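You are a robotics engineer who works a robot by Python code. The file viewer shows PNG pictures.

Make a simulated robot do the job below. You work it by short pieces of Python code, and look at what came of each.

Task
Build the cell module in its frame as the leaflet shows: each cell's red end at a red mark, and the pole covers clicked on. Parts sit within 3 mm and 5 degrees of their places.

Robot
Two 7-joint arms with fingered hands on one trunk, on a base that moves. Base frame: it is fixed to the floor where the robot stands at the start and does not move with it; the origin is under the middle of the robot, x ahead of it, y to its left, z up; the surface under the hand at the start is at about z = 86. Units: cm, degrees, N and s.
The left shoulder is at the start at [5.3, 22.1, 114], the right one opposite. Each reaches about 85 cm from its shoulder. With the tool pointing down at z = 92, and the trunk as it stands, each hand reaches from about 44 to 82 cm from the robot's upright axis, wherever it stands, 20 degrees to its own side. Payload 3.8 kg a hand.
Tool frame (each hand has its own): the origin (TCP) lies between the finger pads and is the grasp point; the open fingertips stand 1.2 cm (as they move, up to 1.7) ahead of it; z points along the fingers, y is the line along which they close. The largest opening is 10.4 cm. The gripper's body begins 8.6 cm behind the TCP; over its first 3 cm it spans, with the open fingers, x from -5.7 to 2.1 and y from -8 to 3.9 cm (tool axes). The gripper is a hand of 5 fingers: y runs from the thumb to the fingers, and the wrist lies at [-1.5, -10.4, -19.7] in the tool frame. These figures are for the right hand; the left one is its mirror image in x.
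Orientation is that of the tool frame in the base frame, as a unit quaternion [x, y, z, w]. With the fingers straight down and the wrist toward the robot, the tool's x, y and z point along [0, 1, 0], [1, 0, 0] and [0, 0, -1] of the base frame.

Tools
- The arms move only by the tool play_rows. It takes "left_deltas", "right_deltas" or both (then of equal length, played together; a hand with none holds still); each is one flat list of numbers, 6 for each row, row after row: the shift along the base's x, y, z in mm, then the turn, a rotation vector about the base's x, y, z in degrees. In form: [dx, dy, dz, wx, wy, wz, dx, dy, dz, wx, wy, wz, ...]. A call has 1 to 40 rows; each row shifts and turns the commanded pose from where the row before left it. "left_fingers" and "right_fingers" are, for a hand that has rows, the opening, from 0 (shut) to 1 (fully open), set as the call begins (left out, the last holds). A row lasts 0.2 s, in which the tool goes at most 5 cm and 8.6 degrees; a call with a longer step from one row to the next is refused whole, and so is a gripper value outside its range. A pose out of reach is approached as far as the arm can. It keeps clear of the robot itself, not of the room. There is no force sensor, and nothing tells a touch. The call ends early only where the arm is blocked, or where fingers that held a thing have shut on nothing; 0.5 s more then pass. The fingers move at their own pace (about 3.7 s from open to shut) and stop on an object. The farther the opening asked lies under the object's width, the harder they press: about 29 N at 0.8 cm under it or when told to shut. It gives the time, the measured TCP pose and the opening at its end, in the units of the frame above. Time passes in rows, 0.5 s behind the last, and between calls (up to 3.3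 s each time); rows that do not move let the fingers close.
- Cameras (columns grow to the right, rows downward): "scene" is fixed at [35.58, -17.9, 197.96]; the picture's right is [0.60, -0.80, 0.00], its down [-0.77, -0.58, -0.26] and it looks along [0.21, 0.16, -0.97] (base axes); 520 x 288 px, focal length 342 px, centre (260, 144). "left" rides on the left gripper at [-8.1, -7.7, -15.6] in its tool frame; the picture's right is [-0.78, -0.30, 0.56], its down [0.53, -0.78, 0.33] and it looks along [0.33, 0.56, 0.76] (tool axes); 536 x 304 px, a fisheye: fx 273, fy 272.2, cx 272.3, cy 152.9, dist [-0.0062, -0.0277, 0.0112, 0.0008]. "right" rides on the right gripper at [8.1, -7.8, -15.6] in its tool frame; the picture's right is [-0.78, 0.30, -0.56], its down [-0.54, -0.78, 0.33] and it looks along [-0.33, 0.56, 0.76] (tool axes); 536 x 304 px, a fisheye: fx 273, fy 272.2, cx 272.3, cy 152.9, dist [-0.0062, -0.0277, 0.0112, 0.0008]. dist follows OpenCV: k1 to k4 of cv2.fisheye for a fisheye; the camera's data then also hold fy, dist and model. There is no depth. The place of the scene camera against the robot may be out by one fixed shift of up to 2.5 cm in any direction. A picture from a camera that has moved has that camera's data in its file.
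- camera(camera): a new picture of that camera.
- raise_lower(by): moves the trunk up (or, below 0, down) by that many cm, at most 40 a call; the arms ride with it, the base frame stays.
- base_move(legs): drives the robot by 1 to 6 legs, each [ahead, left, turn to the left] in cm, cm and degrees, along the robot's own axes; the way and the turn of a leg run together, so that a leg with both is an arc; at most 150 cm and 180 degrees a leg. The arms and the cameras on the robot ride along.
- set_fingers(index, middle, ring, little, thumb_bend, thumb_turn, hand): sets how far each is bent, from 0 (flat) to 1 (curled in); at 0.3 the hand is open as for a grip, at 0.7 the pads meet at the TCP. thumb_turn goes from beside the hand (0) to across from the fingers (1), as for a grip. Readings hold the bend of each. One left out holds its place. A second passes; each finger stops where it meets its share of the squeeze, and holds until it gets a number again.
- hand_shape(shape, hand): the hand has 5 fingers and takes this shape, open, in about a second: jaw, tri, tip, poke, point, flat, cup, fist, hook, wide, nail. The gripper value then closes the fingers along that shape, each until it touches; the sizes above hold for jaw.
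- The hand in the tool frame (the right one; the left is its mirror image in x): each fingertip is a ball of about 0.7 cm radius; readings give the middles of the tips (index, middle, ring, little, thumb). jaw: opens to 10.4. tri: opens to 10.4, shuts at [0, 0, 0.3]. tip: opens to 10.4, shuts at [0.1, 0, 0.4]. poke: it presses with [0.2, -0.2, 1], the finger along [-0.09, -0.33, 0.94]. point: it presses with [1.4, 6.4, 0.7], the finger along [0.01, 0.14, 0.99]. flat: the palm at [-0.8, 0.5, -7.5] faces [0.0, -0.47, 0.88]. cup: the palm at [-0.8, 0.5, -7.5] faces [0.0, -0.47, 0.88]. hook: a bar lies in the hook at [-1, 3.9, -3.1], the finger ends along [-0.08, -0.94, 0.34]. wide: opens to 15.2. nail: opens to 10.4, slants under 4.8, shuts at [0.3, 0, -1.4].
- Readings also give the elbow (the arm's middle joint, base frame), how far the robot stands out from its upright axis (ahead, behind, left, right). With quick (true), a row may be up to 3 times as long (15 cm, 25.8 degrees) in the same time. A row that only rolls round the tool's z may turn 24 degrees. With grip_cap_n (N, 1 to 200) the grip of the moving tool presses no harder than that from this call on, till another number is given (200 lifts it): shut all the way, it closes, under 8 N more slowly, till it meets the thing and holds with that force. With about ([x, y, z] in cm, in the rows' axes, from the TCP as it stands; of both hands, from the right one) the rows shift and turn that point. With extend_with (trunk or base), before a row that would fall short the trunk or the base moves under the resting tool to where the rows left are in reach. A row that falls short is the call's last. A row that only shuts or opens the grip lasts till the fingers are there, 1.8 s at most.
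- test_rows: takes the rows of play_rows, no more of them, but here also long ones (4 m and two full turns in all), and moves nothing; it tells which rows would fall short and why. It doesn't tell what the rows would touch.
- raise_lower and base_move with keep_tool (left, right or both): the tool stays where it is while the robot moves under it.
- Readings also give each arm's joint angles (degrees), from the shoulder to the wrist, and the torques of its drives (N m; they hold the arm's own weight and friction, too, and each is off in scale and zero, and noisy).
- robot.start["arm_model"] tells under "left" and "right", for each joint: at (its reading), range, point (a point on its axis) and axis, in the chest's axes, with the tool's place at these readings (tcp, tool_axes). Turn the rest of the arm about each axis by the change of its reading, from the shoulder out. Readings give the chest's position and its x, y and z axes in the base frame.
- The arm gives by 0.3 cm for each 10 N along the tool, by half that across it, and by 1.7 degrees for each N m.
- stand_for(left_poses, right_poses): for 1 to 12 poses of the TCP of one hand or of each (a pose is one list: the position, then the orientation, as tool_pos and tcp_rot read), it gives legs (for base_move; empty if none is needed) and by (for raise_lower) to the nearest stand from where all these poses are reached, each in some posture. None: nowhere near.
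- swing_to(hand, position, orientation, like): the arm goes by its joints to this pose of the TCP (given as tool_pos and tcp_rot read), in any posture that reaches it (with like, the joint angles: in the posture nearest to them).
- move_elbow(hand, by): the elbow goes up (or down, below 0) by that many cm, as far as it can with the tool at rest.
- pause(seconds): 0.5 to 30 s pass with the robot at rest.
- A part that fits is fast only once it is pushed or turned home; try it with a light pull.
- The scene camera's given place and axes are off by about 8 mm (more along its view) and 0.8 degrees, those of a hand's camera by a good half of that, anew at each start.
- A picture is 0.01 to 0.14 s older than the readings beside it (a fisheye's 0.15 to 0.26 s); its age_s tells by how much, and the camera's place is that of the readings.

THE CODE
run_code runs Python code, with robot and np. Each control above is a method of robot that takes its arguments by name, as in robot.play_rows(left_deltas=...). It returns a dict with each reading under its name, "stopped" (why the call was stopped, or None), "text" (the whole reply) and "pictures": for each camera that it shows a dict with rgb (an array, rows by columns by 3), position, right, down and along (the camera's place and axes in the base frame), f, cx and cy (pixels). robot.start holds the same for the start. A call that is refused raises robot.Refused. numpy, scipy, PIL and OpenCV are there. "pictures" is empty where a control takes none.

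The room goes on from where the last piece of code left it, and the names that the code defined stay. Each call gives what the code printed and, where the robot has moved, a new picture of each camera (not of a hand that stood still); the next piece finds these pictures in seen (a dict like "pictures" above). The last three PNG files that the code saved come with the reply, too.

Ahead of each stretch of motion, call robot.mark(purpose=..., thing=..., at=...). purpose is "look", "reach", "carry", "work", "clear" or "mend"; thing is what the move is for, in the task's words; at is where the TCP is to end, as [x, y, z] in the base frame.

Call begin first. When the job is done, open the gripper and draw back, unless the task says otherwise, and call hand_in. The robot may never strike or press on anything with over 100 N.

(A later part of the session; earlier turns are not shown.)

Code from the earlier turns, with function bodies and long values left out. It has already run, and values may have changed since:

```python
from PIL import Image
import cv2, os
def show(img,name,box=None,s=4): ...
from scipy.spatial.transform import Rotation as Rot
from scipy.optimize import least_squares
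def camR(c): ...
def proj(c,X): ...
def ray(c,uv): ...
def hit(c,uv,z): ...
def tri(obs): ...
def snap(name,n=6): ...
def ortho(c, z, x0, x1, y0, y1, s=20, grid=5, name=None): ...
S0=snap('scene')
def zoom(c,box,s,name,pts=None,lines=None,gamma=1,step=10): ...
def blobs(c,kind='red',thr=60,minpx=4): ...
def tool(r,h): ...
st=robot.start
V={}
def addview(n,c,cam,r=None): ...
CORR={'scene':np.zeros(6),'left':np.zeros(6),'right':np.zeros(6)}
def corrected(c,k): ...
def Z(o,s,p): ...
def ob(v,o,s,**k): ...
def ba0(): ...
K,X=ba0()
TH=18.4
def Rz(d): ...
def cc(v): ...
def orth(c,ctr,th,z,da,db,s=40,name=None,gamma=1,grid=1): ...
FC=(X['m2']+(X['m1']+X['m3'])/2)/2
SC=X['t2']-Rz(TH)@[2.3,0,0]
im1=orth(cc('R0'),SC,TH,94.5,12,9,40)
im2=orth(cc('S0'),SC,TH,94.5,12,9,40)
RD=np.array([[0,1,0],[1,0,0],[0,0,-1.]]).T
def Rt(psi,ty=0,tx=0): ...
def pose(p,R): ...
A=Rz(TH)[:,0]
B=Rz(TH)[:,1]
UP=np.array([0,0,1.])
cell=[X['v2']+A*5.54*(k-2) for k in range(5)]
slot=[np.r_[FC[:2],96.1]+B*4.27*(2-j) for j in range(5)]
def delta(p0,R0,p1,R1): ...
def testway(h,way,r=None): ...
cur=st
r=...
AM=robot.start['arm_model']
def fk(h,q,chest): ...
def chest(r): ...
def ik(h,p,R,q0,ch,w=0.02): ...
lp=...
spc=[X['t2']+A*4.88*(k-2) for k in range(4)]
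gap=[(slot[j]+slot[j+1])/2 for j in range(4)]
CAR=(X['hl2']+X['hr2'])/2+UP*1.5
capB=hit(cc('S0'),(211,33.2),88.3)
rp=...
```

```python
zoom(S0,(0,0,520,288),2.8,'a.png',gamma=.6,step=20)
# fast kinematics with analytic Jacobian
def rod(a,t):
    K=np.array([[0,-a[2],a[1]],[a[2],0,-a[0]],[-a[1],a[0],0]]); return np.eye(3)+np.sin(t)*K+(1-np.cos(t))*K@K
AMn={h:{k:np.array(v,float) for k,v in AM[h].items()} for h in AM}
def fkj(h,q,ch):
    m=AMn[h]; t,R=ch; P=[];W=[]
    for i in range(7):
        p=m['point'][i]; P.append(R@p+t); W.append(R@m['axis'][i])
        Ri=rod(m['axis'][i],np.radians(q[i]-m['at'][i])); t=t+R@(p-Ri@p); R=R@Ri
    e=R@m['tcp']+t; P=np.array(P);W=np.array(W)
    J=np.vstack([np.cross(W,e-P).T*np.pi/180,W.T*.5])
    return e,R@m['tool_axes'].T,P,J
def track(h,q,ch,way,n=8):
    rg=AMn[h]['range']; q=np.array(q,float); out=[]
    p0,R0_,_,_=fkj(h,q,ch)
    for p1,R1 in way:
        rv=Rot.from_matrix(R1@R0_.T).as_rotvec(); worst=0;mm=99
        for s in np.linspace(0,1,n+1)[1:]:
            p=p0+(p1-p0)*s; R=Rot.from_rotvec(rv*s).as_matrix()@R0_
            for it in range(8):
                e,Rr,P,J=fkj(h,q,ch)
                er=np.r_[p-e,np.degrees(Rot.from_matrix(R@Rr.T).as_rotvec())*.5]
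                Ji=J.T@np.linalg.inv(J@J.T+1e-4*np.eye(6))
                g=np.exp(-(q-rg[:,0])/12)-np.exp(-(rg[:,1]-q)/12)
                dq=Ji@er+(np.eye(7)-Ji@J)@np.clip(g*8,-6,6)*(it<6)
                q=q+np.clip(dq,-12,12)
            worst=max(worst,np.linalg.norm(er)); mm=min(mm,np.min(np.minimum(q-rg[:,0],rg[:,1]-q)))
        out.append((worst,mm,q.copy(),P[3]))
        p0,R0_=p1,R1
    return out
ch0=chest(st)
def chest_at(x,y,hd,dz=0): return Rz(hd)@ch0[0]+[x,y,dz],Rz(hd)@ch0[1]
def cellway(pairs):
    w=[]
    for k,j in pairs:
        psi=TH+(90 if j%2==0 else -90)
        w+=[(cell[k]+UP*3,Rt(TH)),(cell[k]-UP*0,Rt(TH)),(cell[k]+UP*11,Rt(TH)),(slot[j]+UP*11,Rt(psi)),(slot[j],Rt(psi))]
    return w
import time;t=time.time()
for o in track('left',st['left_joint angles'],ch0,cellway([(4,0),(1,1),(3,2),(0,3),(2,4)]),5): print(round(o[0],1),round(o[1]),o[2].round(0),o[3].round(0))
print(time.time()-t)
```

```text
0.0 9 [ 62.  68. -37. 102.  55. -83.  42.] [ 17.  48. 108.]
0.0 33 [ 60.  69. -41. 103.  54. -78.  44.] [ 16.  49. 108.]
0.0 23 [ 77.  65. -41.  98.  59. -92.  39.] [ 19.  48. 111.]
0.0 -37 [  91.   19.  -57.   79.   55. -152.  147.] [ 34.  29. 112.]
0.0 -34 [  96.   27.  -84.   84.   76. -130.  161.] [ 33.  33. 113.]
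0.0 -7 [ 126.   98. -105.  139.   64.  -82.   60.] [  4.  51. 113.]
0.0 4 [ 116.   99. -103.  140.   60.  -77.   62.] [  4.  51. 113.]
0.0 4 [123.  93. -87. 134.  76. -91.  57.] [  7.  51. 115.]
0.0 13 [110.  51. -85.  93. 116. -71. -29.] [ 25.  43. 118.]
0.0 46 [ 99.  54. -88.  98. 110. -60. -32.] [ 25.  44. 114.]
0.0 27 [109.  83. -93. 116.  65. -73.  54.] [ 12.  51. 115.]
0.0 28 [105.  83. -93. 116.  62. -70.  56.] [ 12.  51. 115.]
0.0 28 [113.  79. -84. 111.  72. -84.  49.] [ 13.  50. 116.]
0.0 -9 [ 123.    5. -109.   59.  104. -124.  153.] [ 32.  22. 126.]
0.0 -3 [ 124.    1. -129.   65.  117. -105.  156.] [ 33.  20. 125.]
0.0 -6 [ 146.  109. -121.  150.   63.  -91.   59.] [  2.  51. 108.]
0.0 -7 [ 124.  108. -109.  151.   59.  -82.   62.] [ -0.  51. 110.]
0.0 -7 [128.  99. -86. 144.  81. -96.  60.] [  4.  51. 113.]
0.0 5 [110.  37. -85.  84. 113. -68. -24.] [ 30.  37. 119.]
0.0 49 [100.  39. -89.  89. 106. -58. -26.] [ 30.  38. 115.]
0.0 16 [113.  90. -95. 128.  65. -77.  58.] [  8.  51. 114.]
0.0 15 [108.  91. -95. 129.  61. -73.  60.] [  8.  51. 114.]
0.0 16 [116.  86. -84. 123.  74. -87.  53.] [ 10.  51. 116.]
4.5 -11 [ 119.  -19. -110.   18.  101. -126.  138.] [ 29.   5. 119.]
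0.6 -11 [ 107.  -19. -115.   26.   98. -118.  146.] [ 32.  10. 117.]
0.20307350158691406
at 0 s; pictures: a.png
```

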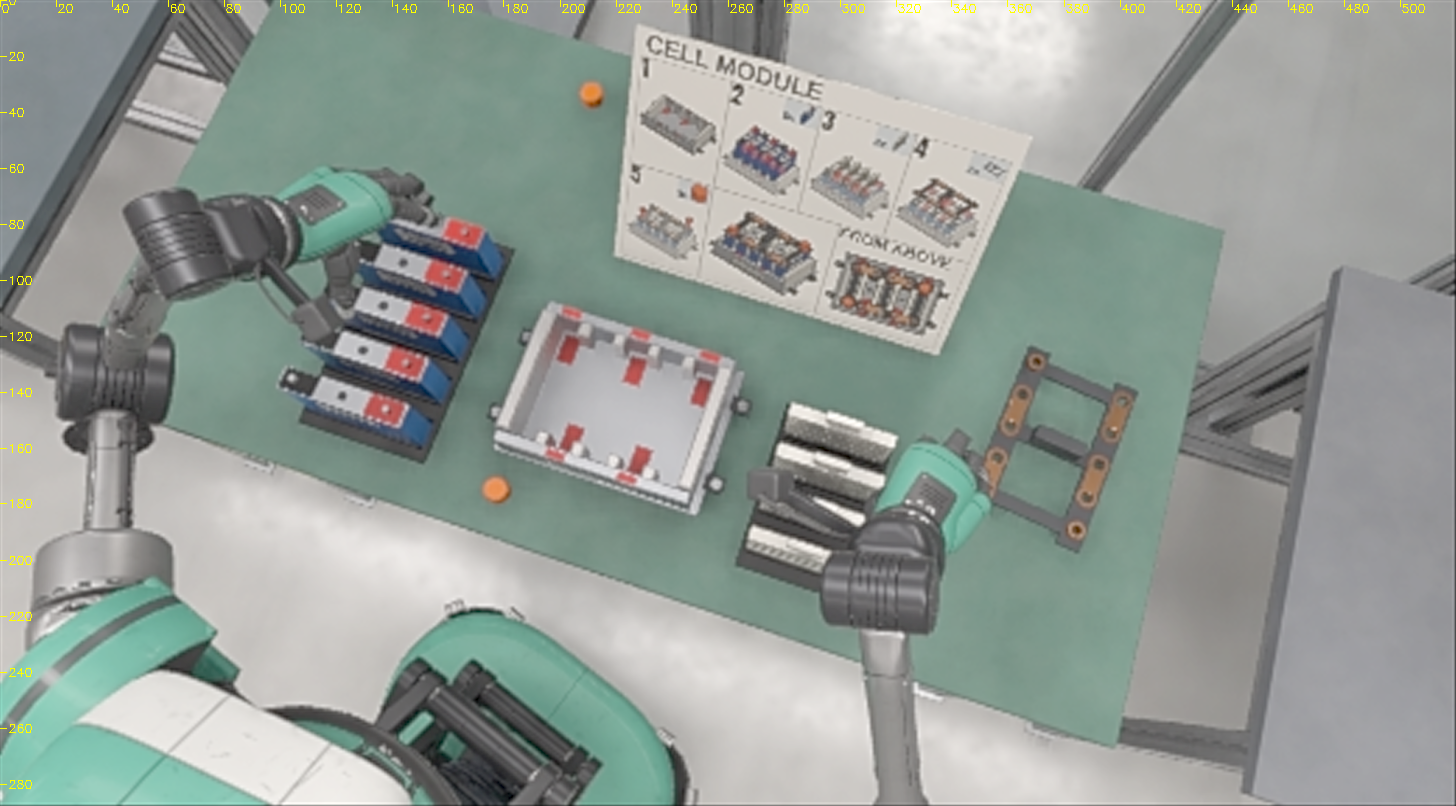

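```python
def evalstand(h,ch,way,q0):
    o=track(h,q0,ch,way,4)
    return min(x[1] for x in o[1:])-10*max(x[0] for x in o[1:])
def spway(pairs):
    w=[]
    for k,j in pairs:
        w+=[(spc[k]+UP*3,Rt(TH)),(spc[k],Rt(TH)),(spc[k]+UP*11,Rt(TH)),(gap[j]+UP*12,Rt(TH+90)),(gap[j],Rt(TH+90))]
    return w
wl=cellway([(4,4),(0,3),(3,2),(1,1),(2,0)]); wr=spway([(0,0),(3,3)])
res=[]
for x,y in ((0,0),(5,0),(0,-8),(5,-8),(8,-8),(0,-15),(7,-15),(10,-15),(-5,-15)):
  for hd in (-20,-10,0,10):
    for dz in (0,10,20):
        ch=chest_at(x,y,hd,dz)
        res.append((evalstand('left',ch,wl,st['left_joint angles']),evalstand('right',ch,wr,st['right_joint angles']),x,y,hd,dz))
for r in sorted(res,reverse=True)[:25]: print(np.array(r))
print()
for r in sorted(res,key=lambda r:-min(r[:2]))[:8]: print(np.array(r))
```

```text
[-21.52 -79.95   0.     0.     0.    10.  ]
[ -21.59 -237.15    0.    -15.     10.      0.  ]
[ -22.02 -340.79   -5.    -15.      0.     10.  ]
[-22.92 -64.54   5.     0.    10.    10.  ]
[ -23.19 -173.67    0.    -15.     10.     10.  ]
[ -23.36 -345.25   -5.    -15.    -20.     20.  ]
[ -24.56 -396.09   -5.    -15.      0.      0.  ]
[-25.54 -70.34   5.    -8.    10.    20.  ]
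[ -25.68 -390.72    0.    -15.    -10.     20.  ]
[ -25.85 -421.59   -5.    -15.    -10.     10.  ]
[-26.04 -78.36   5.    -8.     0.    20.  ]
[-27.02 -66.27   7.   -15.    10.    20.  ]
[ -27.69 -368.19    0.    -15.    -20.     20.  ]
[ -27.86 -237.28    0.     -8.      0.     20.  ]
[-27.87 -60.94   5.    -8.    10.    10.  ]
[-28.04 -79.63   5.     0.     0.    20.  ]
[-28.59 -59.57  10.   -15.    10.    20.  ]
[ -29.22 -110.24    0.     -8.      0.     10.  ]
[-29.42 -64.71   8.    -8.    10.    20.  ]
[ -29.47 -202.52    0.    -15.      0.     10.  ]
[ -29.68 -181.95    0.     -8.      0.      0.  ]
[-29.75 -69.93   5.     0.     0.    10.  ]
[ -30.27 -334.96    7.    -15.    -20.     20.  ]
[ -30.35 -436.67    7.    -15.      0.     20.  ]
[-30.79 -54.34   5.    -8.    10.     0.  ]

[-44.2  -44.72  10.   -15.    10.     0.  ]
[-37.33 -49.13   8.    -8.    10.     0.  ]
[-38.82 -50.35   7.   -15.    10.     0.  ]
[-38.3  -50.65  10.   -15.    10.    10.  ]
[-31.44 -52.17  10.   -15.     0.     0.  ]
[-30.79 -54.34   5.    -8.    10.     0.  ]
[-33.72 -55.72   8.    -8.    10.    10.  ]
[-33.7  -56.47   7.   -15.    10.    10.  ]
at 0 s; pictures: none, as the robot has not moved
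```

```python
def solve(h,q,ch,p,R,n=6):
    for it in range(n):
        e,Rr,P,J=fkj(h,q,ch)
        M=R@Rr.T; er=np.r_[p-e,np.degrees(Rot.from_matrix(M).as_rotvec())*.5]
        if np.linalg.norm(er)<.05: break
        dq=J.T@np.linalg.solve(J@J.T+1e-4*np.eye(6),er); q=q+dq*min(1,20/np.abs(dq).max())
    return q,np.linalg.norm(er),J,P
def marg(h,q):
    rg=AMn[h]['range']; return np.min(np.minimum(q-rg[:,0],rg[:,1]-q))
def best(h,ch,p,R,q0=None):
    q=np.array(st[h+'_joint angles'] if q0 is None else q0,float); p0,R0_,_,_=fkj(h,q,ch)
    rv=Rot.from_matrix(R@R0_.T).as_rotvec()
    for s in (.25,.5,.75,1): q,er,J,P=solve(h,q,ch,p0+(p-p0)*s,Rot.from_rotvec(rv*s).as_matrix()@R0_)
    if er>.3: return -99,q,P[3]
    b=(marg(h,q),q,P[3])
    for sg in (1,-1):
        qq=q.copy(); JJ=J; n0=np.linalg.svd(J)[2][-1]*sg
        for i in range(16):
            n=np.linalg.svd(JJ)[2][-1]; n=n*np.sign(n@n0); n0=n
            qq,er,JJ,P=solve(h,qq+n*10,ch,p,R,3)
            m=marg(h,qq)
            if m>b[0]: b=(m,qq,P[3])
            elif m<b[0]-15: break
    return b
LP=[(cell[0],Rt(TH)),(cell[0]+UP*8,Rt(TH)),(slot[0]+UP*8,Rt(TH+90)),(slot[2]+UP*8,Rt(TH+90)),(slot[4]+UP*8,Rt(TH+90)),(slot[4],Rt(TH+90)),(slot[3]+UP*10,Rt(TH-90))]
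RP=[(spc[0],Rt(TH)),(spc[3],Rt(TH)),(gap[0]+UP*12,Rt(TH+90)),(gap[0],Rt(TH+90)),(gap[3]+UP*12,Rt(TH+90))]
res=[]
for x,y in ((0,0),(6,0),(0,-8),(8,-8),(0,-15),(10,-15),(5,-25),(3,10)):
  for hd in (-20,0,18,30):
    for dz in (0,15):
        ch=chest_at(x,y,hd,dz)
        a=[best('left',ch,*p)[0] for p in LP]; b=[best('right',ch,*p)[0] for p in RP]
        print((x,y,hd,dz),np.round(a),np.round(b))
```

```text
(0, 0, -20, 0) [-16. -11. -13.  -8.  -3.   4.  39.] [ 26.  -0. -99. -99. -99.]
(0, 0, -20, 15) [ -8. -15.  -2.  -3.   2.   3.  35.] [ 33.  -5. -99. -99. -99.]
(0, 0, 0, 0) [-7. -3.  6.  6. -6.  1. 49.] [ 28.  21. -61. -64. -68.]
(0, 0, 0, 15) [ -0.  -6.  10.  13.   3. -99.  55.] [ 33.  27. -66. -76. -74.]
(0, 0, 18, 0) [  6.   9.   8. -99. -99. -99.  30.] [ 13.  28. -45. -50. -54.]
(0, 0, 18, 15) [ 12.   7.  12. -10. -99. -99.  32.] [ 19.  37. -52. -61. -63.]
(0, 0, 30, 0) [ 16.  19. -10. -99. -99. -99.   5.] [  7.  31. -38. -44. -48.]
(0, 0, 30, 15) [ 21.  17.  -6. -99. -99. -99.   9.] [ 13.  38. -46. -55. -59.]
(6, 0, -20, 0) [-24. -17. -25. -19. -11. -11.  25.] [ 32.  17. -69. -70. -75.]
(6, 0, -20, 15) [-13. -22. -11. -14. -11. -10.  21.] [ 36.  23. -71. -83. -79.]
(6, 0, 0, 0) [-18. -13.  -3.   1.   2.   9.  43.] [ 14.  32. -47. -51. -54.]
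(6, 0, 0, 15) [ -9. -17.  -1.   1.   9.   7.  39.] [ 20.  38. -53. -62. -62.]
(6, 0, 18, 0) [ -6.  -2.  12.   4. -99. -99.  40.] [  1.  31. -34. -40. -43.]
(6, 0, 18, 15) [  1.  -5.  14.   7. -99. -99.  42.] [  7.  35. -42. -50. -54.]
(6, 0, 30, 0) [  4.   7.   6. -13. -99. -99.  22.] [ -5.  22. -28. -35. -37.]
(6, 0, 30, 15) [ 10.   5.   8. -11. -99. -99.  23.] [  2.  27. -37. -45. -51.]
(0, -8, -20, 0) [ -4.  -0. -14.  -9.  -4.   4.  39.] [ 37.   4. -99. -99. -99.]
(0, -8, -20, 15) [ 3. -3.  4.  2.  3.  2. 35.] [ 40.  -5. -99. -99. -99.]
(0, -8, 0, 0) [ 1.  5.  7.  8.  6. 10. 44.] [ 29.  29. -99. -79. -73.]
(0, -8, 0, 15) [ 7.  2. 14. 14. 13. 16. 54.] [ 30.  35. -80. -99. -75.]
(0, -8, 18, 0) [ 12.  16.  11.   4. -99. -99.  39.] [ 14.  37. -48. -51. -53.]
(0, -8, 18, 15) [ 18.  13.  18.   9. -99. -99.  41.] [ 19.  39. -53. -62. -60.]
(0, -8, 30, 0) [ 22.  25.   4. -99. -99. -99.  14.] [  5.  37. -39. -43. -46.]
(0, -8, 30, 15) [ 28.  23.   8. -99. -99. -99.  17.] [ 11.  35. -45. -53. -54.]
(8, -8, -20, 0) [-10.  -6. -25. -23. -18. -13.  21.] [ 29.  29. -99. -99. -73.]
(8, -8, -20, 15) [ -3.  -9.  -3. -10. -13. -10.  17.] [ 31.  27. -99. -99. -75.]
(8, -8, 0, 0) [-10.  -6.  -4.  -1.   2.   4.  37.] [ 12.  43. -47. -50. -50.]
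(8, -8, 0, 15) [-2. -9.  2. -0.  2.  2. 33.] [ 17.  37. -51. -60. -57.]
(8, -8, 18, 0) [-1.  3. 13. 12.  3.  5. 45.] [ -3.  29. -32. -36. -38.]
(8, -8, 18, 15) [ 5. -0. 13. 14.  6.  6. 51.] [  4.  29. -37. -45. -46.]
(8, -8, 30, 0) [  7.  11.  15.   4. -19. -13.  35.] [-11.  19. -25. -29. -32.]
(8, -8, 30, 15) [ 13.   8.  18.   7. -14. -99.  36.] [ -3.  24. -31. -37. -42.]
(0, -15, -20, 0) [  8.  12. -17. -10.  -5.   4.  37.] [ 33. -99. -99. -99. -99.]
(0, -15, -20, 15) [14.  9.  2.  7.  6.  5. 38.] [ 32. -99. -99. -99. -99.]
(0, -15, 0, 0) [11. 14.  9. 10.  8. 12. 41.] [ 34.  33. -99. -99. -99.]
(0, -15, 0, 15) [17. 12. 15. 15. 15. 18. 52.] [ 31.  35. -99. -99. -99.]
(0, -15, 18, 0) [ 21.  24.  14.  10. -99.  -2.  37.] [ 17.  43. -57. -57. -55.]
(0, -15, 18, 15) [ 26.  22.  19.  16. -99. -99.  47.] [ 22.  39. -58. -70. -60.]
(0, -15, 30, 0) [ 31.  34.  10. -99. -99. -99.  17.] [  8.  41. -43. -45. -46.]
(0, -15, 30, 15) [ 36.  32.  14. -99. -99. -99.  22.] [ 14.  34. -47. -55. -52.]
(10, -15, -20, 0) [  3.   6. -25. -24. -22. -10.  21.] [ 29.  21. -99. -99. -99.]
(10, -15, -20, 15) [  9.   4.  -5.  -3. -10.  -8.  16.] [ 29.  19. -99. -99. -75.]
(10, -15, 0, 0) [ 0.  4. -6. -3. -0.  3. 34.] [ 13.  47. -51. -52. -48.]
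(10, -15, 0, 15) [ 7.  1.  8.  2.  1. -0. 30.] [ 19.  35. -53. -64. -53.]
(10, -15, 18, 0) [ 6. 10. 14. 14. 12. 15. 43.] [ -2.  30. -32. -35. -35.]
(10, -15, 18, 15) [12.  7. 16. 14. 14. 12. 47.] [  5.  27. -36. -43. -41.]
(10, -15, 30, 0) [14. 17. 18. 13.  2.  4. 41.] [-11.  19. -24. -26. -28.]
(10, -15, 30, 15) [20. 15. 21. 16.  4.  4. 47.] [ -3.  23. -27. -33. -35.]
(5, -25, -20, 0) [ 23.  17. -18. -21. -14.  -5.  22.] [ 21. -13. -99. -99. -99.]
(5, -25, -20, 15) [31. 26.  0. -0.  4.  7. 32.] [ 20. -99. -99. -99. -99.]
(5, -25, 0, 0) [24. 23.  4.  6.  8. 13. 37.] [ 35.  27. -99. -99. -99.]
(5, -25, 0, 15) [29. 25. 15. 15. 15. 13. 47.] [ 29.  25. -99. -99. -99.]
(5, -25, 18, 0) [31. 34. -3. 13. 11. 16. 34.] [ 19.  46. -99. -99. -50.]
(5, -25, 18, 15) [36. 31. 20. 20. 19. 21. 45.] [ 24.  36. -99. -99. -54.]
(5, -25, 30, 0) [39. 42. 17. 15.  4.  7. 30.] [  9.  41. -45. -45. -39.]
(5, -25, 30, 15) [44. 40. 21. 19.  7.  3. 40.] [ 14.  32. -46. -56. -44.]
(3, 10, -20, 0) [-30. -22. -18.  -9.  -5.   1.  37.] [ 11.  -3. -72. -74. -89.]
(3, 10, -20, 15) [-18. -28. -15. -10.   1.   2.  33.] [ 23.  -6. -76. -87. -90.]
(3, 10, 0, 0) [-16. -11.   1.   1. -99. -99.  49.] [ 16.  11. -52. -58. -64.]
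(3, 10, 0, 15) [ -7. -15.   2.   8. -99. -99.  51.] [ 27.  18. -60. -69. -73.]
(3, 10, 18, 0) [ -2.   2.   0. -99. -99. -99.  21.] [ 12.  14. -41. -49. -53.]
(3, 10, 18, 15) [  5.  -1.   4. -99. -99. -99.  22.] [ 19.  23. -51. -61. -65.]
(3, 10, 30, 0) [  7.  11. -22. -99. -99. -99.  -1.] [  3.  12. -35. -45. -47.]
(3, 10, 30, 15) [ 13.   8. -19. -99. -99. -99.   2.] [ 15.  38. -48. -58. -64.]
at 0 s; pictures: none, as the robot has not moved
```

```python
qR2=np.array(st['right_joint angles'])+[0,0,0,0,180,0,180]; qR2[5]*=-1
print(fkj('right',qR2,ch0)[:2])
LP=[(cell[0],Rt(TH)),(cell[0]+UP*10,Rt(TH)),(slot[0]+UP*10,Rt(TH+90)),(slot[0],Rt(TH+90)),(slot[4]+UP*10,Rt(TH+90)),(slot[4],Rt(TH+90)),(slot[1]+UP*10,Rt(TH-90))]
RP=[(spc[0],Rt(TH)),(spc[0]+UP*10,Rt(TH)),(gap[0]+UP*12,Rt(TH+90)),(gap[0],Rt(TH+90)),(gap[3]+UP*12,Rt(TH+90)),(CAR,Rt(12))]
for a in (-3,0,3,6):
  for b in (-18,-22,-26):
   for hd in (10,18.4):
    for dz in (0,8):
        xy=a*A+b*B
        ch=chest_at(xy[0],xy[1],hd,dz)
        l=[best('left',ch,*p)[0] for p in LP]; r=[best('right',ch,*p,q0=qR2)[0] for p in RP]
        print((a,b,hd,dz),np.round(l),np.round(r),round(min(l+r)))
```

```text
(array([ 57.57, -22.53, 115.5 ]), array([[-0.,  1., -0.],
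       [ 1.,  0., -0.],
       [ 0., -0., -1.]]))
(-3, -18, 10, 0) [17. 21. 10. 14.  8. 13. 35.] [ 21.  26. -99. -99.  23.  41.] -99
(-3, -18, 10, 8) [18. 17. 14. 17. 13. 16. 41.] [ 22.  22. -99. -99.  26.  31.] -99
(-3, -18, 18.4, 0) [22. 26. 12. 16.  5.  9. 33.] [14. 19. 13. 19. 38. 57.] 5
(-3, -18, 18.4, 8) [23. 22. 17. 20.  9. 12. 40.] [15. 14. 18. 18. 42. 50.] 9
(-3, -22, 10, 0) [22. 26. 10. 14.  9. 14. 33.] [ 23.  28. -99. -99.  14.  48.] -99
(-3, -22, 10, 8) [23. 22. 13. 17. 15. 17. 39.] [ 24.  24. -99. -99.  19.  39.] -99
(-3, -22, 18.4, 0) [26. 30. 13. 16.  9. 15. 32.] [ 16.  20. -99.   6.  33.  62.] -99
(-3, -22, 18.4, 8) [27. 27. 16. 20. 15. 17. 38.] [17. 16.  4.  4. 36. 56.] 4
(-3, -26, 10, 0) [28. 28. 10. 14.  9. 15. 31.] [ 26.  30. -99. -99.   0.  52.] -99
(-3, -26, 10, 8) [29. 28. 12. 17. 15. 18. 37.] [ 27.  26. -99. -99.   9.  45.] -99
(-3, -26, 18.4, 0) [32. 36. -3. 17. 10. 16. 29.] [ 19.  23. -99. -99.  25.  61.] -99
(-3, -26, 18.4, 8) [33. 32. 15. 19. 16. 20. 35.] [ 20.  19. -99. -99.  28.  60.] -99
(0, -18, 10, 0) [11. 16. 11. 15. 10. 14. 37.] [15. 19.  1.  8. 30. 57.] 1
(0, -18, 10, 8) [12. 12. 13. 18. 13. 16. 43.] [16. 15.  7.  7. 33. 50.] 7
(0, -18, 18.4, 0) [16. 20. 14. 17.  9. 13. 35.] [ 8. 13. 21. 25. 40. 64.] 8
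(0, -18, 18.4, 8) [17. 16. 15. 19. 12. 13. 42.] [ 9.  8. 24. 24. 47. 63.] 8
(0, -22, 10, 0) [17. 21. 10. 14. 10. 15. 34.] [ 17.  21. -99.  -8.  23.  61.] -99
(0, -22, 10, 8) [18. 17. 13. 18. 14. 15. 40.] [18. 17. -9. -8. 26. 55.] -9
(0, -22, 18.4, 0) [21. 25. 14. 17. 11. 15. 34.] [10. 15. 11. 16. 38. 62.] 10
(0, -22, 18.4, 8) [22. 21. 16. 20. 15. 17. 39.] [11. 10. 15. 15. 41. 67.] 10
(0, -26, 10, 0) [23. 26.  8. 14. 11. 15. 32.] [ 20.  24. -99. -99.  15.  59.] -99
(0, -26, 10, 8) [24. 23. 12. 18. 14. 15. 38.] [ 21.  20. -99. -99.  18.  58.] -99
(0, -26, 18.4, 0) [26. 31. 12. 17. 12. 16. 31.] [ 13.  17. -99.   4.  31.  60.] -99
(0, -26, 18.4, 8) [27. 27. 16. 20. 15. 18. 38.] [14. 13.  2.  2. 34. 67.] 2
(3, -18, 10, 0) [ 6. 11.  7. 14.  8. 16. 38.] [ 9. 13. 11. 15. 36. 62.] 6
(3, -18, 10, 8) [ 7.  7. 14. 15. 15. 12. 43.] [10.  9. 14. 14. 38. 62.] 7
(3, -18, 18.4, 0) [10. 15. 14. 17. 12. 15. 37.] [ 2.  7. 27. 29. 42. 63.] 2
(3, -18, 18.4, 8) [12. 11. 17. 19. 15. 15. 43.] [ 3.  2. 29. 29. 49. 69.] 2
(3, -22, 10, 0) [12. 17.  7. 12.  8. 15. 35.] [11. 15.  0.  5. 29. 61.] 0
(3, -22, 10, 8) [13. 12. 13. 15. 15. 11. 42.] [12. 11.  5.  5. 31. 66.] 5
(3, -22, 18.4, 0) [15. 20. 12. 16. 13. 17. 35.] [ 4.  9. 18. 21. 42. 60.] 4
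(3, -22, 18.4, 8) [17. 16. 16. 18. 16. 16. 41.] [ 5.  4. 21. 21. 45. 65.] 4
(3, -26, 10, 0) [18. 23.  6. 11.  7. 16. 32.] [ 14.  18. -99.  -9.  22.  60.] -99
(3, -26, 10, 8) [19. 19. 11. 15. 15. 11. 39.] [ 15.  14. -11. -12.  24.  64.] -12
(3, -26, 18.4, 0) [21. 26. 11. 15. 14. 18. 33.] [ 7. 12.  7. 12. 36. 57.] 7
(3, -26, 18.4, 8) [22. 22. 14. 17. 16. 16. 38.] [ 8.  7. 11. 11. 38. 62.] 7
(6, -18, 10, 0) [ 2.  7.  3. 12.  5.  9. 38.] [ 2.  8. 17. 19. 40. 63.] 2
(6, -18, 10, 8) [ 3.  2. 10. 10. 10.  6. 35.] [ 4.  3. 19. 19. 42. 68.] 2
(6, -18, 18.4, 0) [ 5. 10. 12. 16. 10. 16. 38.] [-4.  2. 30. 32. 43. 55.] -4
(6, -18, 18.4, 8) [ 6.  6. 16. 14. 16. 13. 43.] [-3. -4. 32. 32. 50. 60.] -4
(6, -22, 10, 0) [ 8. 12.  2. 11.  4.  9. 36.] [ 5. 10.  8. 11. 33. 60.] 2
(6, -22, 10, 8) [ 9.  8.  9. 14. 10.  6. 37.] [ 6.  5. 11. 11. 35. 65.] 5
(6, -22, 18.4, 0) [11. 15. 12. 16. 11. 17. 35.] [-2.  4. 22. 25. 45. 51.] -2
(6, -22, 18.4, 8) [12. 11. 14. 17. 18. 13. 43.] [-1. -1. 24. 24. 48. 56.] -1
(6, -26, 10, 0) [14. 19.  1. 10.  3. 10. 33.] [ 8. 13. -3.  1. 26. 57.] -3
(6, -26, 10, 8) [15. 15.  8. 15. 11.  6. 39.] [ 9.  9.  1.  1. 28. 62.] 1
(6, -26, 18.4, 0) [17. 21. 12. 16. 11. 17. 33.] [ 2.  7. 13. 16. 39. 48.] 2
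(6, -26, 18.4, 8) [18. 17. 14. 19. 18. 13. 39.] [ 3.  2. 16. 16. 41. 53.] 2
at 0 s; pictures: none, as the robot has not moved
```

```python
def brief(r,h):
    p,R=tool(r,h); e=Rot.from_matrix(R@RD.T).as_euler('ZYX',degrees=True)
    print('t',r['time'],'stop',r['stopped'],h,p,'ypr',e,'w',r[h+'_width'],'q',r[h+'_joint angles'],'base',r['robot x, y, heading'])
    extra={k:v for k,v in r.items() if k not in st and k not in('pictures',)}
    if extra: print(extra)
pt=np.array([50,-35,115.]);Rr=Rt(20)
m,q,el=best('right',ch0,pt,Rr,qR2);print(m,q,el)
robot.mark(purpose='clear',thing='right hand, to leave room over the frame',at=[50,-35,115])
try:
    cur=robot.swing_to(hand='right',position=pose(pt,Rr)[:3],orientation=pose(pt,Rr)[3:],like=[float(x) for x in q])
    print(cur['text'])
    addview('R1',snap('right'),'right',cur);addview('S1',snap('scene'),'scene',cur)
except robot.Refused as e: print('REF',e)
```

```text
34.601012807434856 [131.76  76.78 -93.28  99.42  99.76 -80.4    5.07] [ 13.43 -49.86 119.11]
time: 6.0
left_tool_pos: [47.81, 27.65, 115.78]
left_tcp_rot: [0.707, 0.707, 0.0, 0.0]
left_width: 10.37
left_shape: jaw
left_bend: [0.3, 0.3, 0.3, 0.3, 0.3, 0.97]
left_fingertips: [[-0.67, 5.78, 0.31], [1.11, 5.86, 0.38], [2.79, 5.92, 0.0], [4.32, 5.73, -1.81], [0.02, -5.88, 0.18]]
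left_joint angles: [76.7, 51.3, -21.6, 113.0, 63.8, -115.2, 34.9]
left_joint torques: [16.49, 0.62, 4.7, 0.89, -0.17, 0.5, 0.08]
left_elbow: [23.81, 43.97, 109.36]
right_tool_pos: [50.02, -35.03, 114.93]
right_tcp_rot: [0.574, 0.819, -0.001, -0.001]
right_width: 10.4
right_shape: jaw
right_bend: [0.3, 0.3, 0.3, 0.3, 0.3, 0.97]
right_fingertips: [[0.53, 5.85, 0.31], [-1.1, 5.89, 0.35], [-2.83, 5.89, 0.0], [-4.28, 5.7, -1.9], [0.05, -5.91, 0.26]]
right_joint angles: [125.8, 76.5, -86.5, 99.1, 98.6, -81.7, 5.3]
right_joint torques: [11.42, -4.5, 5.98, -0.91, -0.17, 0.97, 0.03]
right_elbow: [13.91, -49.79, 118.51]
trunk travel left (down, up): [-21.9, 23.7]
robot x, y, heading: [0.29, -0.09, 0.1]
stands out: [57.8, 31.6, 52.2, 56.1]
chest position: [1.42, 0.01, 114.61]
chest axes: [[0.989, 0.0, -0.1482], [0.0, 1.0, 0.0], [0.1482, 0.0, 0.989]]
at 6 s; pictures: scene, right
```

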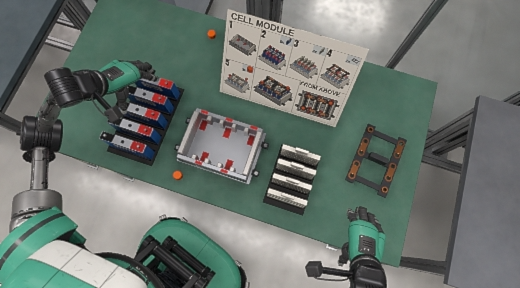

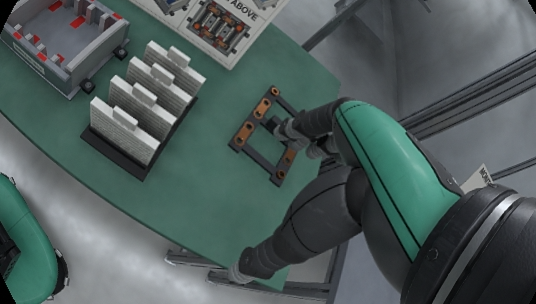

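```python
print([ (lambda p:(p@A,p@B))(hit(cc('S0'),u,4)) for u in ((332,249),(128,180))])
robot.mark(purpose='reach',thing='first cell',at=[43.3,21.4,115.8])
cur=robot.base_move(legs=[[3.3,-20.7,18.4]])
print(cur['text'])
cur=robot.hand_shape(shape='tri',hand='left')
print(cur['text'])
addview('R2',snap('right'),'right',cur);addview('S2',snap('scene'),'scene',cur);addview('L2',snap('left'),'left',cur)
```

```text
[(np.float64(37.17280875562232), np.float64(-68.81554006918698)), (np.float64(36.65017430002288), np.float64(51.11767625532225))]
time: 8.0
left_tool_pos: [43.31, 21.44, 115.91]
left_tcp_rot: [0.585, 0.811, 0.0, -0.001]
left_width: 10.37
left_shape: jaw
left_bend: [0.3, 0.3, 0.3, 0.3, 0.3, 0.97]
left_fingertips: [[-0.67, 5.78, 0.31], [1.11, 5.86, 0.38], [2.79, 5.92, 0.0], [4.32, 5.73, -1.81], [0.02, -5.88, 0.18]]
left_joint angles: [76.7, 51.3, -21.6, 113.0, 63.8, -115.2, 34.9]
left_joint torques: [16.21, 0.0, 4.33, 0.94, -0.27, 0.28, 0.07]
left_elbow: [15.42, 29.72, 109.31]
right_tool_pos: [65.02, -37.16, 114.85]
right_tcp_rot: [0.436, 0.9, 0.0, -0.002]
right_width: 10.4
right_shape: jaw
right_bend: [0.3, 0.3, 0.3, 0.3, 0.3, 0.97]
right_fingertips: [[0.53, 5.85, 0.31], [-1.1, 5.89, 0.35], [-2.83, 5.89, 0.0], [-4.28, 5.7, -1.9], [0.05, -5.91, 0.26]]
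right_joint angles: [125.8, 76.5, -86.6, 99.1, 98.6, -81.6, 5.4]
right_joint torques: [10.84, -4.96, 5.82, -1.21, -0.01, 1.1, -0.03]
right_elbow: [35.18, -62.63, 118.52]
trunk travel left (down, up): [-21.9, 23.7]
robot x, y, heading: [6.65, -19.7, 18.4]
stands out: [57.9, 35.8, 52.1, 56.2]
chest position: [7.88, -19.43, 114.54]
chest axes: [[0.9382, 0.3126, -0.1484], [-0.3159, 0.9488, 0.0013], [0.1412, 0.0457, 0.9889]]
time: 8.9
left_tool_pos: [43.2, 21.65, 115.72]
left_tcp_rot: [0.585, 0.811, 0.0, 0.0]
left_width: 10.19
left_shape: tri
left_bend: [0.31, 0.3, 0.94, 0.93, 0.3, 0.97]
left_fingertips: [[-0.72, 5.84, 0.35], [0.89, 5.92, 0.38], [2.55, -0.67, -5.32], [3.7, -0.91, -5.63], [0.02, -5.88, 0.18]]
left_joint angles: [76.7, 51.3, -21.6, 113.0, 63.8, -115.2, 34.9]
left_joint torques: [15.87, 0.34, 4.43, 1.26, -0.13, 0.41, 0.03]
left_elbow: [15.42, 29.72, 109.31]
right_tool_pos: [65.08, -37.11, 115.01]
right_tcp_rot: [0.436, 0.9, -0.001, -0.001]
right_width: 10.4
right_shape: jaw
right_bend: [0.3, 0.3, 0.3, 0.3, 0.3, 0.97]
right_fingertips: [[0.53, 5.85, 0.31], [-1.1, 5.89, 0.35], [-2.83, 5.89, 0.0], [-4.28, 5.7, -1.9], [0.05, -5.91, 0.26]]
right_joint angles: [125.8, 76.5, -86.6, 99.1, 98.6, -81.6, 5.4]
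right_joint torques: [10.87, -5.18, 5.79, -1.31, -0.15, 1.03, 0.0]
right_elbow: [35.18, -62.63, 118.52]
trunk travel left (down, up): [-21.9, 23.7]
robot x, y, heading: [6.63, -19.66, 18.4]
stands out: [57.8, 35.8, 52.2, 56.1]
chest position: [7.7, -19.15, 114.62]
chest axes: [[0.9384, 0.3123, -0.1481], [-0.3158, 0.9488, -0.0001], [0.1405, 0.0469, 0.989]]
at 9 s; pictures: scene, right, left
```

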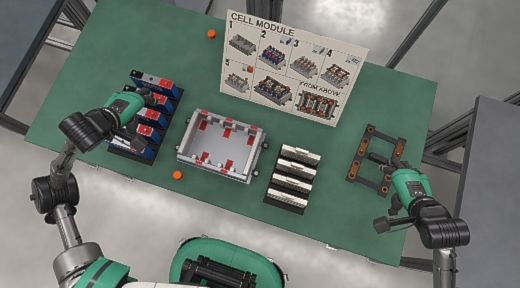

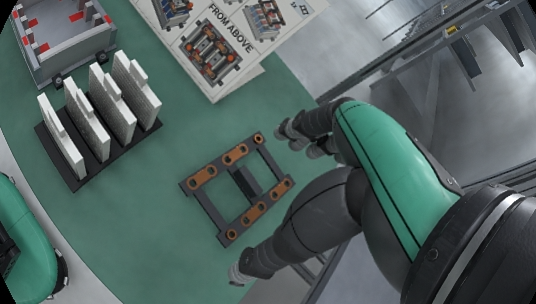

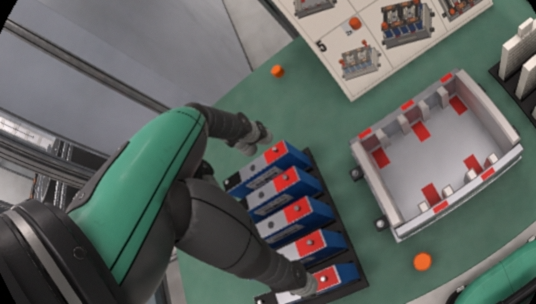

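```python
PR={}  # name -> [value, prior, sigma]
def par(**k):
    for n,(v,s) in k.items(): PR[n]=[float(v),float(v),s]
par(fx=(53.78,1),fy=(8.94,1),ft=(18.4,1),zf=(86.9,1),hw=(4.75,.5),pitch=(4.27,.1),ma=(8.22,.2),mha=(.45,.1),mhb=(1.2,.1),
    g0=(3.6,.3),g1=(7.2,.3),ghb=(1.05,.1),wo=(8.75,.2),wi=(7.5,.2),wb=(11.5,.3),bpa=(9.3,.5),bpb=(12.4,.5),he=(6.2,1),eb0=(10.1,.3),eb1=(11.5,.3),ea=(7.4,.3),
    ribh=(.68,.1),riba=(6.05,.2),
    cL=(7.35,.2),cT=(1.33,.1),cH=(9.1,.3),r0=(2.95,.2),r1=(7.15,.2),rT=(1.22,.1),vr=(.55,.1),pa=(5.55,.2),ph=(.8,.3),pr=(.35,.1),zc=(96.18,1),
    sL=(6.0,.2),sT=(.68,.1),zs=(94.8,1),sH=(7.8,1),tL=(2.,.2),tT=(.4,.1),tH=(1.9,.6))
for k in range(5): par(**{f'c{k}x':(cell[k][0],1),f'c{k}y':(cell[k][1],1),f'c{k}t':(TH-90,1)})
for k in range(4): par(**{f's{k}x':(spc[k][0]-.2,1),f's{k}y':(spc[k][1],1),f's{k}t':(TH-90,1)})
class G:
    def __init__(s): s.P=[];s.T=[];s.lab=[];s.box=[]
    def line(s,p,q,lab,n=6,m=.12):
        p=np.array(p,float);q=np.array(q,float); t=np.linspace(m,1-m,n)[:,None] if n>1 else np.array([[.5]])
        s.P.append(p+(q-p)*t); s.T.append(np.repeat([(q-p)/np.linalg.norm(q-p)],n,0)); s.lab+=[lab]*n
    def rect(s,a0,a1,b0,b1,z,lab,na=6,nb=6,m=.2):
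        for b in (b0,b1):
            if na: s.line((a0,b,z),(a1,b,z),lab,na,m if na<6 else .08)
        for a in (a0,a1):
            if nb: s.line((a,b0,z),(a,b1,z),lab,nb,m if nb<6 else .08)
    def circ(s,a,b,z,r,lab,n=8):
        t=np.arange(n)*2*np.pi/n; s.P.append(np.c_[a+r*np.cos(t),b+r*np.sin(t),z+0*t]); s.T.append(np.c_[-np.sin(t),np.cos(t),0*t]); s.lab+=[lab]*n
    def bx(s,a0,a1,b0,b1,z0,z1): s.box.append(np.array([[min(a0,a1),min(b0,b1),z0],[max(a0,a1),max(b0,b1),z1]]))
    def done(s): s.P=np.vstack(s.P);s.T=np.vstack(s.T);s.lab=np.array(s.lab);return s
def gframe(p):
    g=G(); hw=p['hw']
    for j in range(5):
        b=p['pitch']*(2-j); s=1 if j%2==0 else -1
        g.rect(s*p['ma']-p['mha'],s*p['ma']+p['mha'],b-p['mhb'],b+p['mhb'],hw,'R_mark',2,4,.3)
        g.rect(s*p['g0'],s*p['g1'],b-p['ghb'],b+p['ghb'],0,'R_floor',5,3)
    for s in (1,-1):
        g.line((s*p['wo'],-p['wb'],hw),(s*p['wo'],p['wb'],hw),'wall',16,.03)
        g.bx(s*p['wi'],s*p['wo'],-p['wb'],p['wb'],0,hw)
        g.bx(-p['ea'],p['ea'],s*p['eb0'],s*p['eb1'],0,p['he'])
        g.rect(-p['ea'],p['ea'],s*p['eb0'],s*p['eb1'],p['he'],'x_end',8,0)
        for j in range(4):
            b=p['pitch']*(1.5-j); g.bx(s*p['riba'],s*p['wi'],b-p['ribh'],b+p['ribh'],0,hw)
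            g.rect(s*p['riba'],s*p['wi'],b-p['ribh'],b+p['ribh'],hw,'x_rib',2,2)
    g.rect(-p['bpa'],p['bpa'],-p['bpb'],p['bpb'],0,'plate',12,16)
    return g.done()
def gcell(p):  # origin at top centre, +x red end
    g=G(); L,T,H=p['cL'],p['cT'],p['cH']
    for s in (1,-1):
        g.line((-2.6,s*T,0),(2.6,s*T,0),'top',8)
        g.line((-L,s*T,-H),(L,s*T,-H),'bot',10); g.line((s*L,-T,-H),(s*L,T,-H),'bot',3,.25)
        for e in (1,-1): g.line((e*L,s*T,-1),(e*L,s*T,-H+1),'vert',6)
    g.line((L,-T,0),(L,T,0),'x_end',3,.25)
    g.rect(p['r0'],p['r1'],-p['rT'],p['rT'],0,'R_plate',5,3,.22)
    g.line((-p['r0'],-1,0),(-p['r0'],1,0),'blk',3,.22)
    g.circ(0,0,0,p['vr'],'vent')
    g.bx(-L,L,-T,T,-H,0)
    for s in (1,-1):
        g.bx(s*p['pa']-.4,s*p['pa']+.4,-.4,.4,0,p['ph']); g.circ(s*p['pa'],0,p['ph'],p['pr'],'x_post',6)
    return g.done()
def gspacer(p): # origin top centre of body
    g=G(); L,T,H=p['sL'],p['sT'],p['sH']
    for s in (1,-1):
        for e in (1,-1):
            g.line((e*2.6,s*T,0),(e*L,s*T,0),'top',4); g.line((e*L,s*T,-.5),(e*L,s*T,-H+1),'vert',6)
            g.line((e*p['tL'],s*p['tT'],0),(e*p['tL'],s*p['tT'],p['tH']),'tab',2,.35)
        g.line((s*L,-T,0),(s*L,T,0),'top',2,.35); g.line((-L,s*T,-H),(L,s*T,-H),'bot',10); g.line((s*L,-T,-H),(s*L,T,-H),'bot',2,.35)
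    g.rect(-p['tL'],p['tL'],-p['tT'],p['tT'],p['tH'],'tab',4,1)
    g.bx(-L,L,-T,T,-H,0); g.bx(-p['tL'],p['tL'],-p['tT'],p['tT'],0,p['tH'])
    return g.done()
GEO={'frame':gframe,'cell':gcell,'spacer':gspacer}
INST={'frame':('frame',lambda p:(np.array([p['fx'],p['fy'],p['zf']]),Rz(p['ft'])),())}
for k in range(5): INST[f'c{k}']=('cell',lambda p,k=k:(np.array([p[f'c{k}x'],p[f'c{k}y'],p['zc']]),Rz(p[f'c{k}t'])),('bot',))
for k in range(4): INST[f's{k}']=('spacer',lambda p,k=k:(np.array([p[f's{k}x'],p[f's{k}y'],p['zs']]),Rz(p[f's{k}t'])),('bot',))
PRESENT=list(INST)
for cam,sg in (('scene',[.6,.6,.6,1.5,1.5,1.5]),('left',[.35,.35,.35,.3,.3,.4]),('right',[.35,.35,.35,.3,.3,.4])):
    for i in range(6): PR[f'{cam}{i}']=[CORR[cam][i],0,sg[i]]
    PR[cam+'_bias']=[0,0,.3]
def regview(n,present=None):
    V[n]['inst']=list(present or PRESENT)
    if V[n]['cam']!='scene':
        for i in range(6): PR[f'{n}_{i}']=[0,0,.12 if i<3 else .08]
for n in V: regview(n)
def vals(): return {k:v[0] for k,v in PR.items()}
def camv(n,p=None):
    p=p or vals(); cam=V[n]['cam']
    k=np.array([p[f'{cam}{i}']+p.get(f'{n}_{i}',0) for i in range(6)])
    return corrected(V[n]['c'],k)
def visible(c,W,boxes):
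    ok=np.ones(len(W),bool)
    for (t,R,b) in boxes:
        o=(W-t)@R; d=(c['position']-W)@R; d=np.where(np.abs(d)<1e-9,1e-9,d)
        t0=(b[0]+.01-o)/d; t1=(b[1]-.01-o)/d
        lo=np.minimum(t0,t1).max(1); hi=np.maximum(t0,t1).min(1)
        ok&=~((hi>lo)&(hi>0)&(lo<1))
    return ok
def samples(n,p=None):
    p=p or vals(); c=camv(n,p); gs={k:f(p) for k,f in GEO.items()}; boxes=[];out={}
    for i in V[n]['inst']:
        t,R=INST[i][1](p); boxes+=[(t,R,b) for b in gs[INST[i][0]].box]
    H,Wd=c['rgb'].shape[:2]
    for i in V[n]['inst']:
        g=gs[INST[i][0]]; t,R=INST[i][1](p); W=g.P@R.T+t
        uv=proj(c,W); tg=proj(c,W+.05*g.T@R.T)-uv; ln=np.linalg.norm(tg,axis=1); tg/=ln[:,None]
        ok=visible(c,W,boxes)&(uv[:,0]>4)&(uv[:,0]<Wd-5)&(uv[:,1]>4)&(uv[:,1]<H-5)&~np.isin(g.lab,INST[i][2])&((W-c['position'])@c['along']>1)
        out[i]=(np.where(ok)[0],uv[ok],tg[ok],g.lab[ok])
    return out
def overlay(n,box,s,name,gamma=.7,meas=True):
    im=zoom(V[n]['c'],box,s,name,gamma=gamma,step=20)
    f=lambda p:(int(round((p[0]-box[0])*s)),int(round((p[1]-box[1])*s)))
    for i,(ix,uv,tg,lab) in samples(n).items():
        for u,t in zip(uv,tg): cv2.line(im,f(u-t*1.2),f(u+t*1.2),(0,255,0),1,cv2.LINE_AA)
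    if meas:
        for i,m in V[n].get('meas',{}).items():
            for u in m[1]: cv2.circle(im,f(u),1,(255,255,0),-1)
    Image.fromarray(im).save(name); return im
overlay('L2',(210,0,536,304),4.2,'a.png');overlay('R2',(0,0,310,260),4.5,'b.png');overlay('R1',(0,0,310,220),4.5,'c.png')
```

```text
at 9 s; pictures: a.png, b.png, c.png
```

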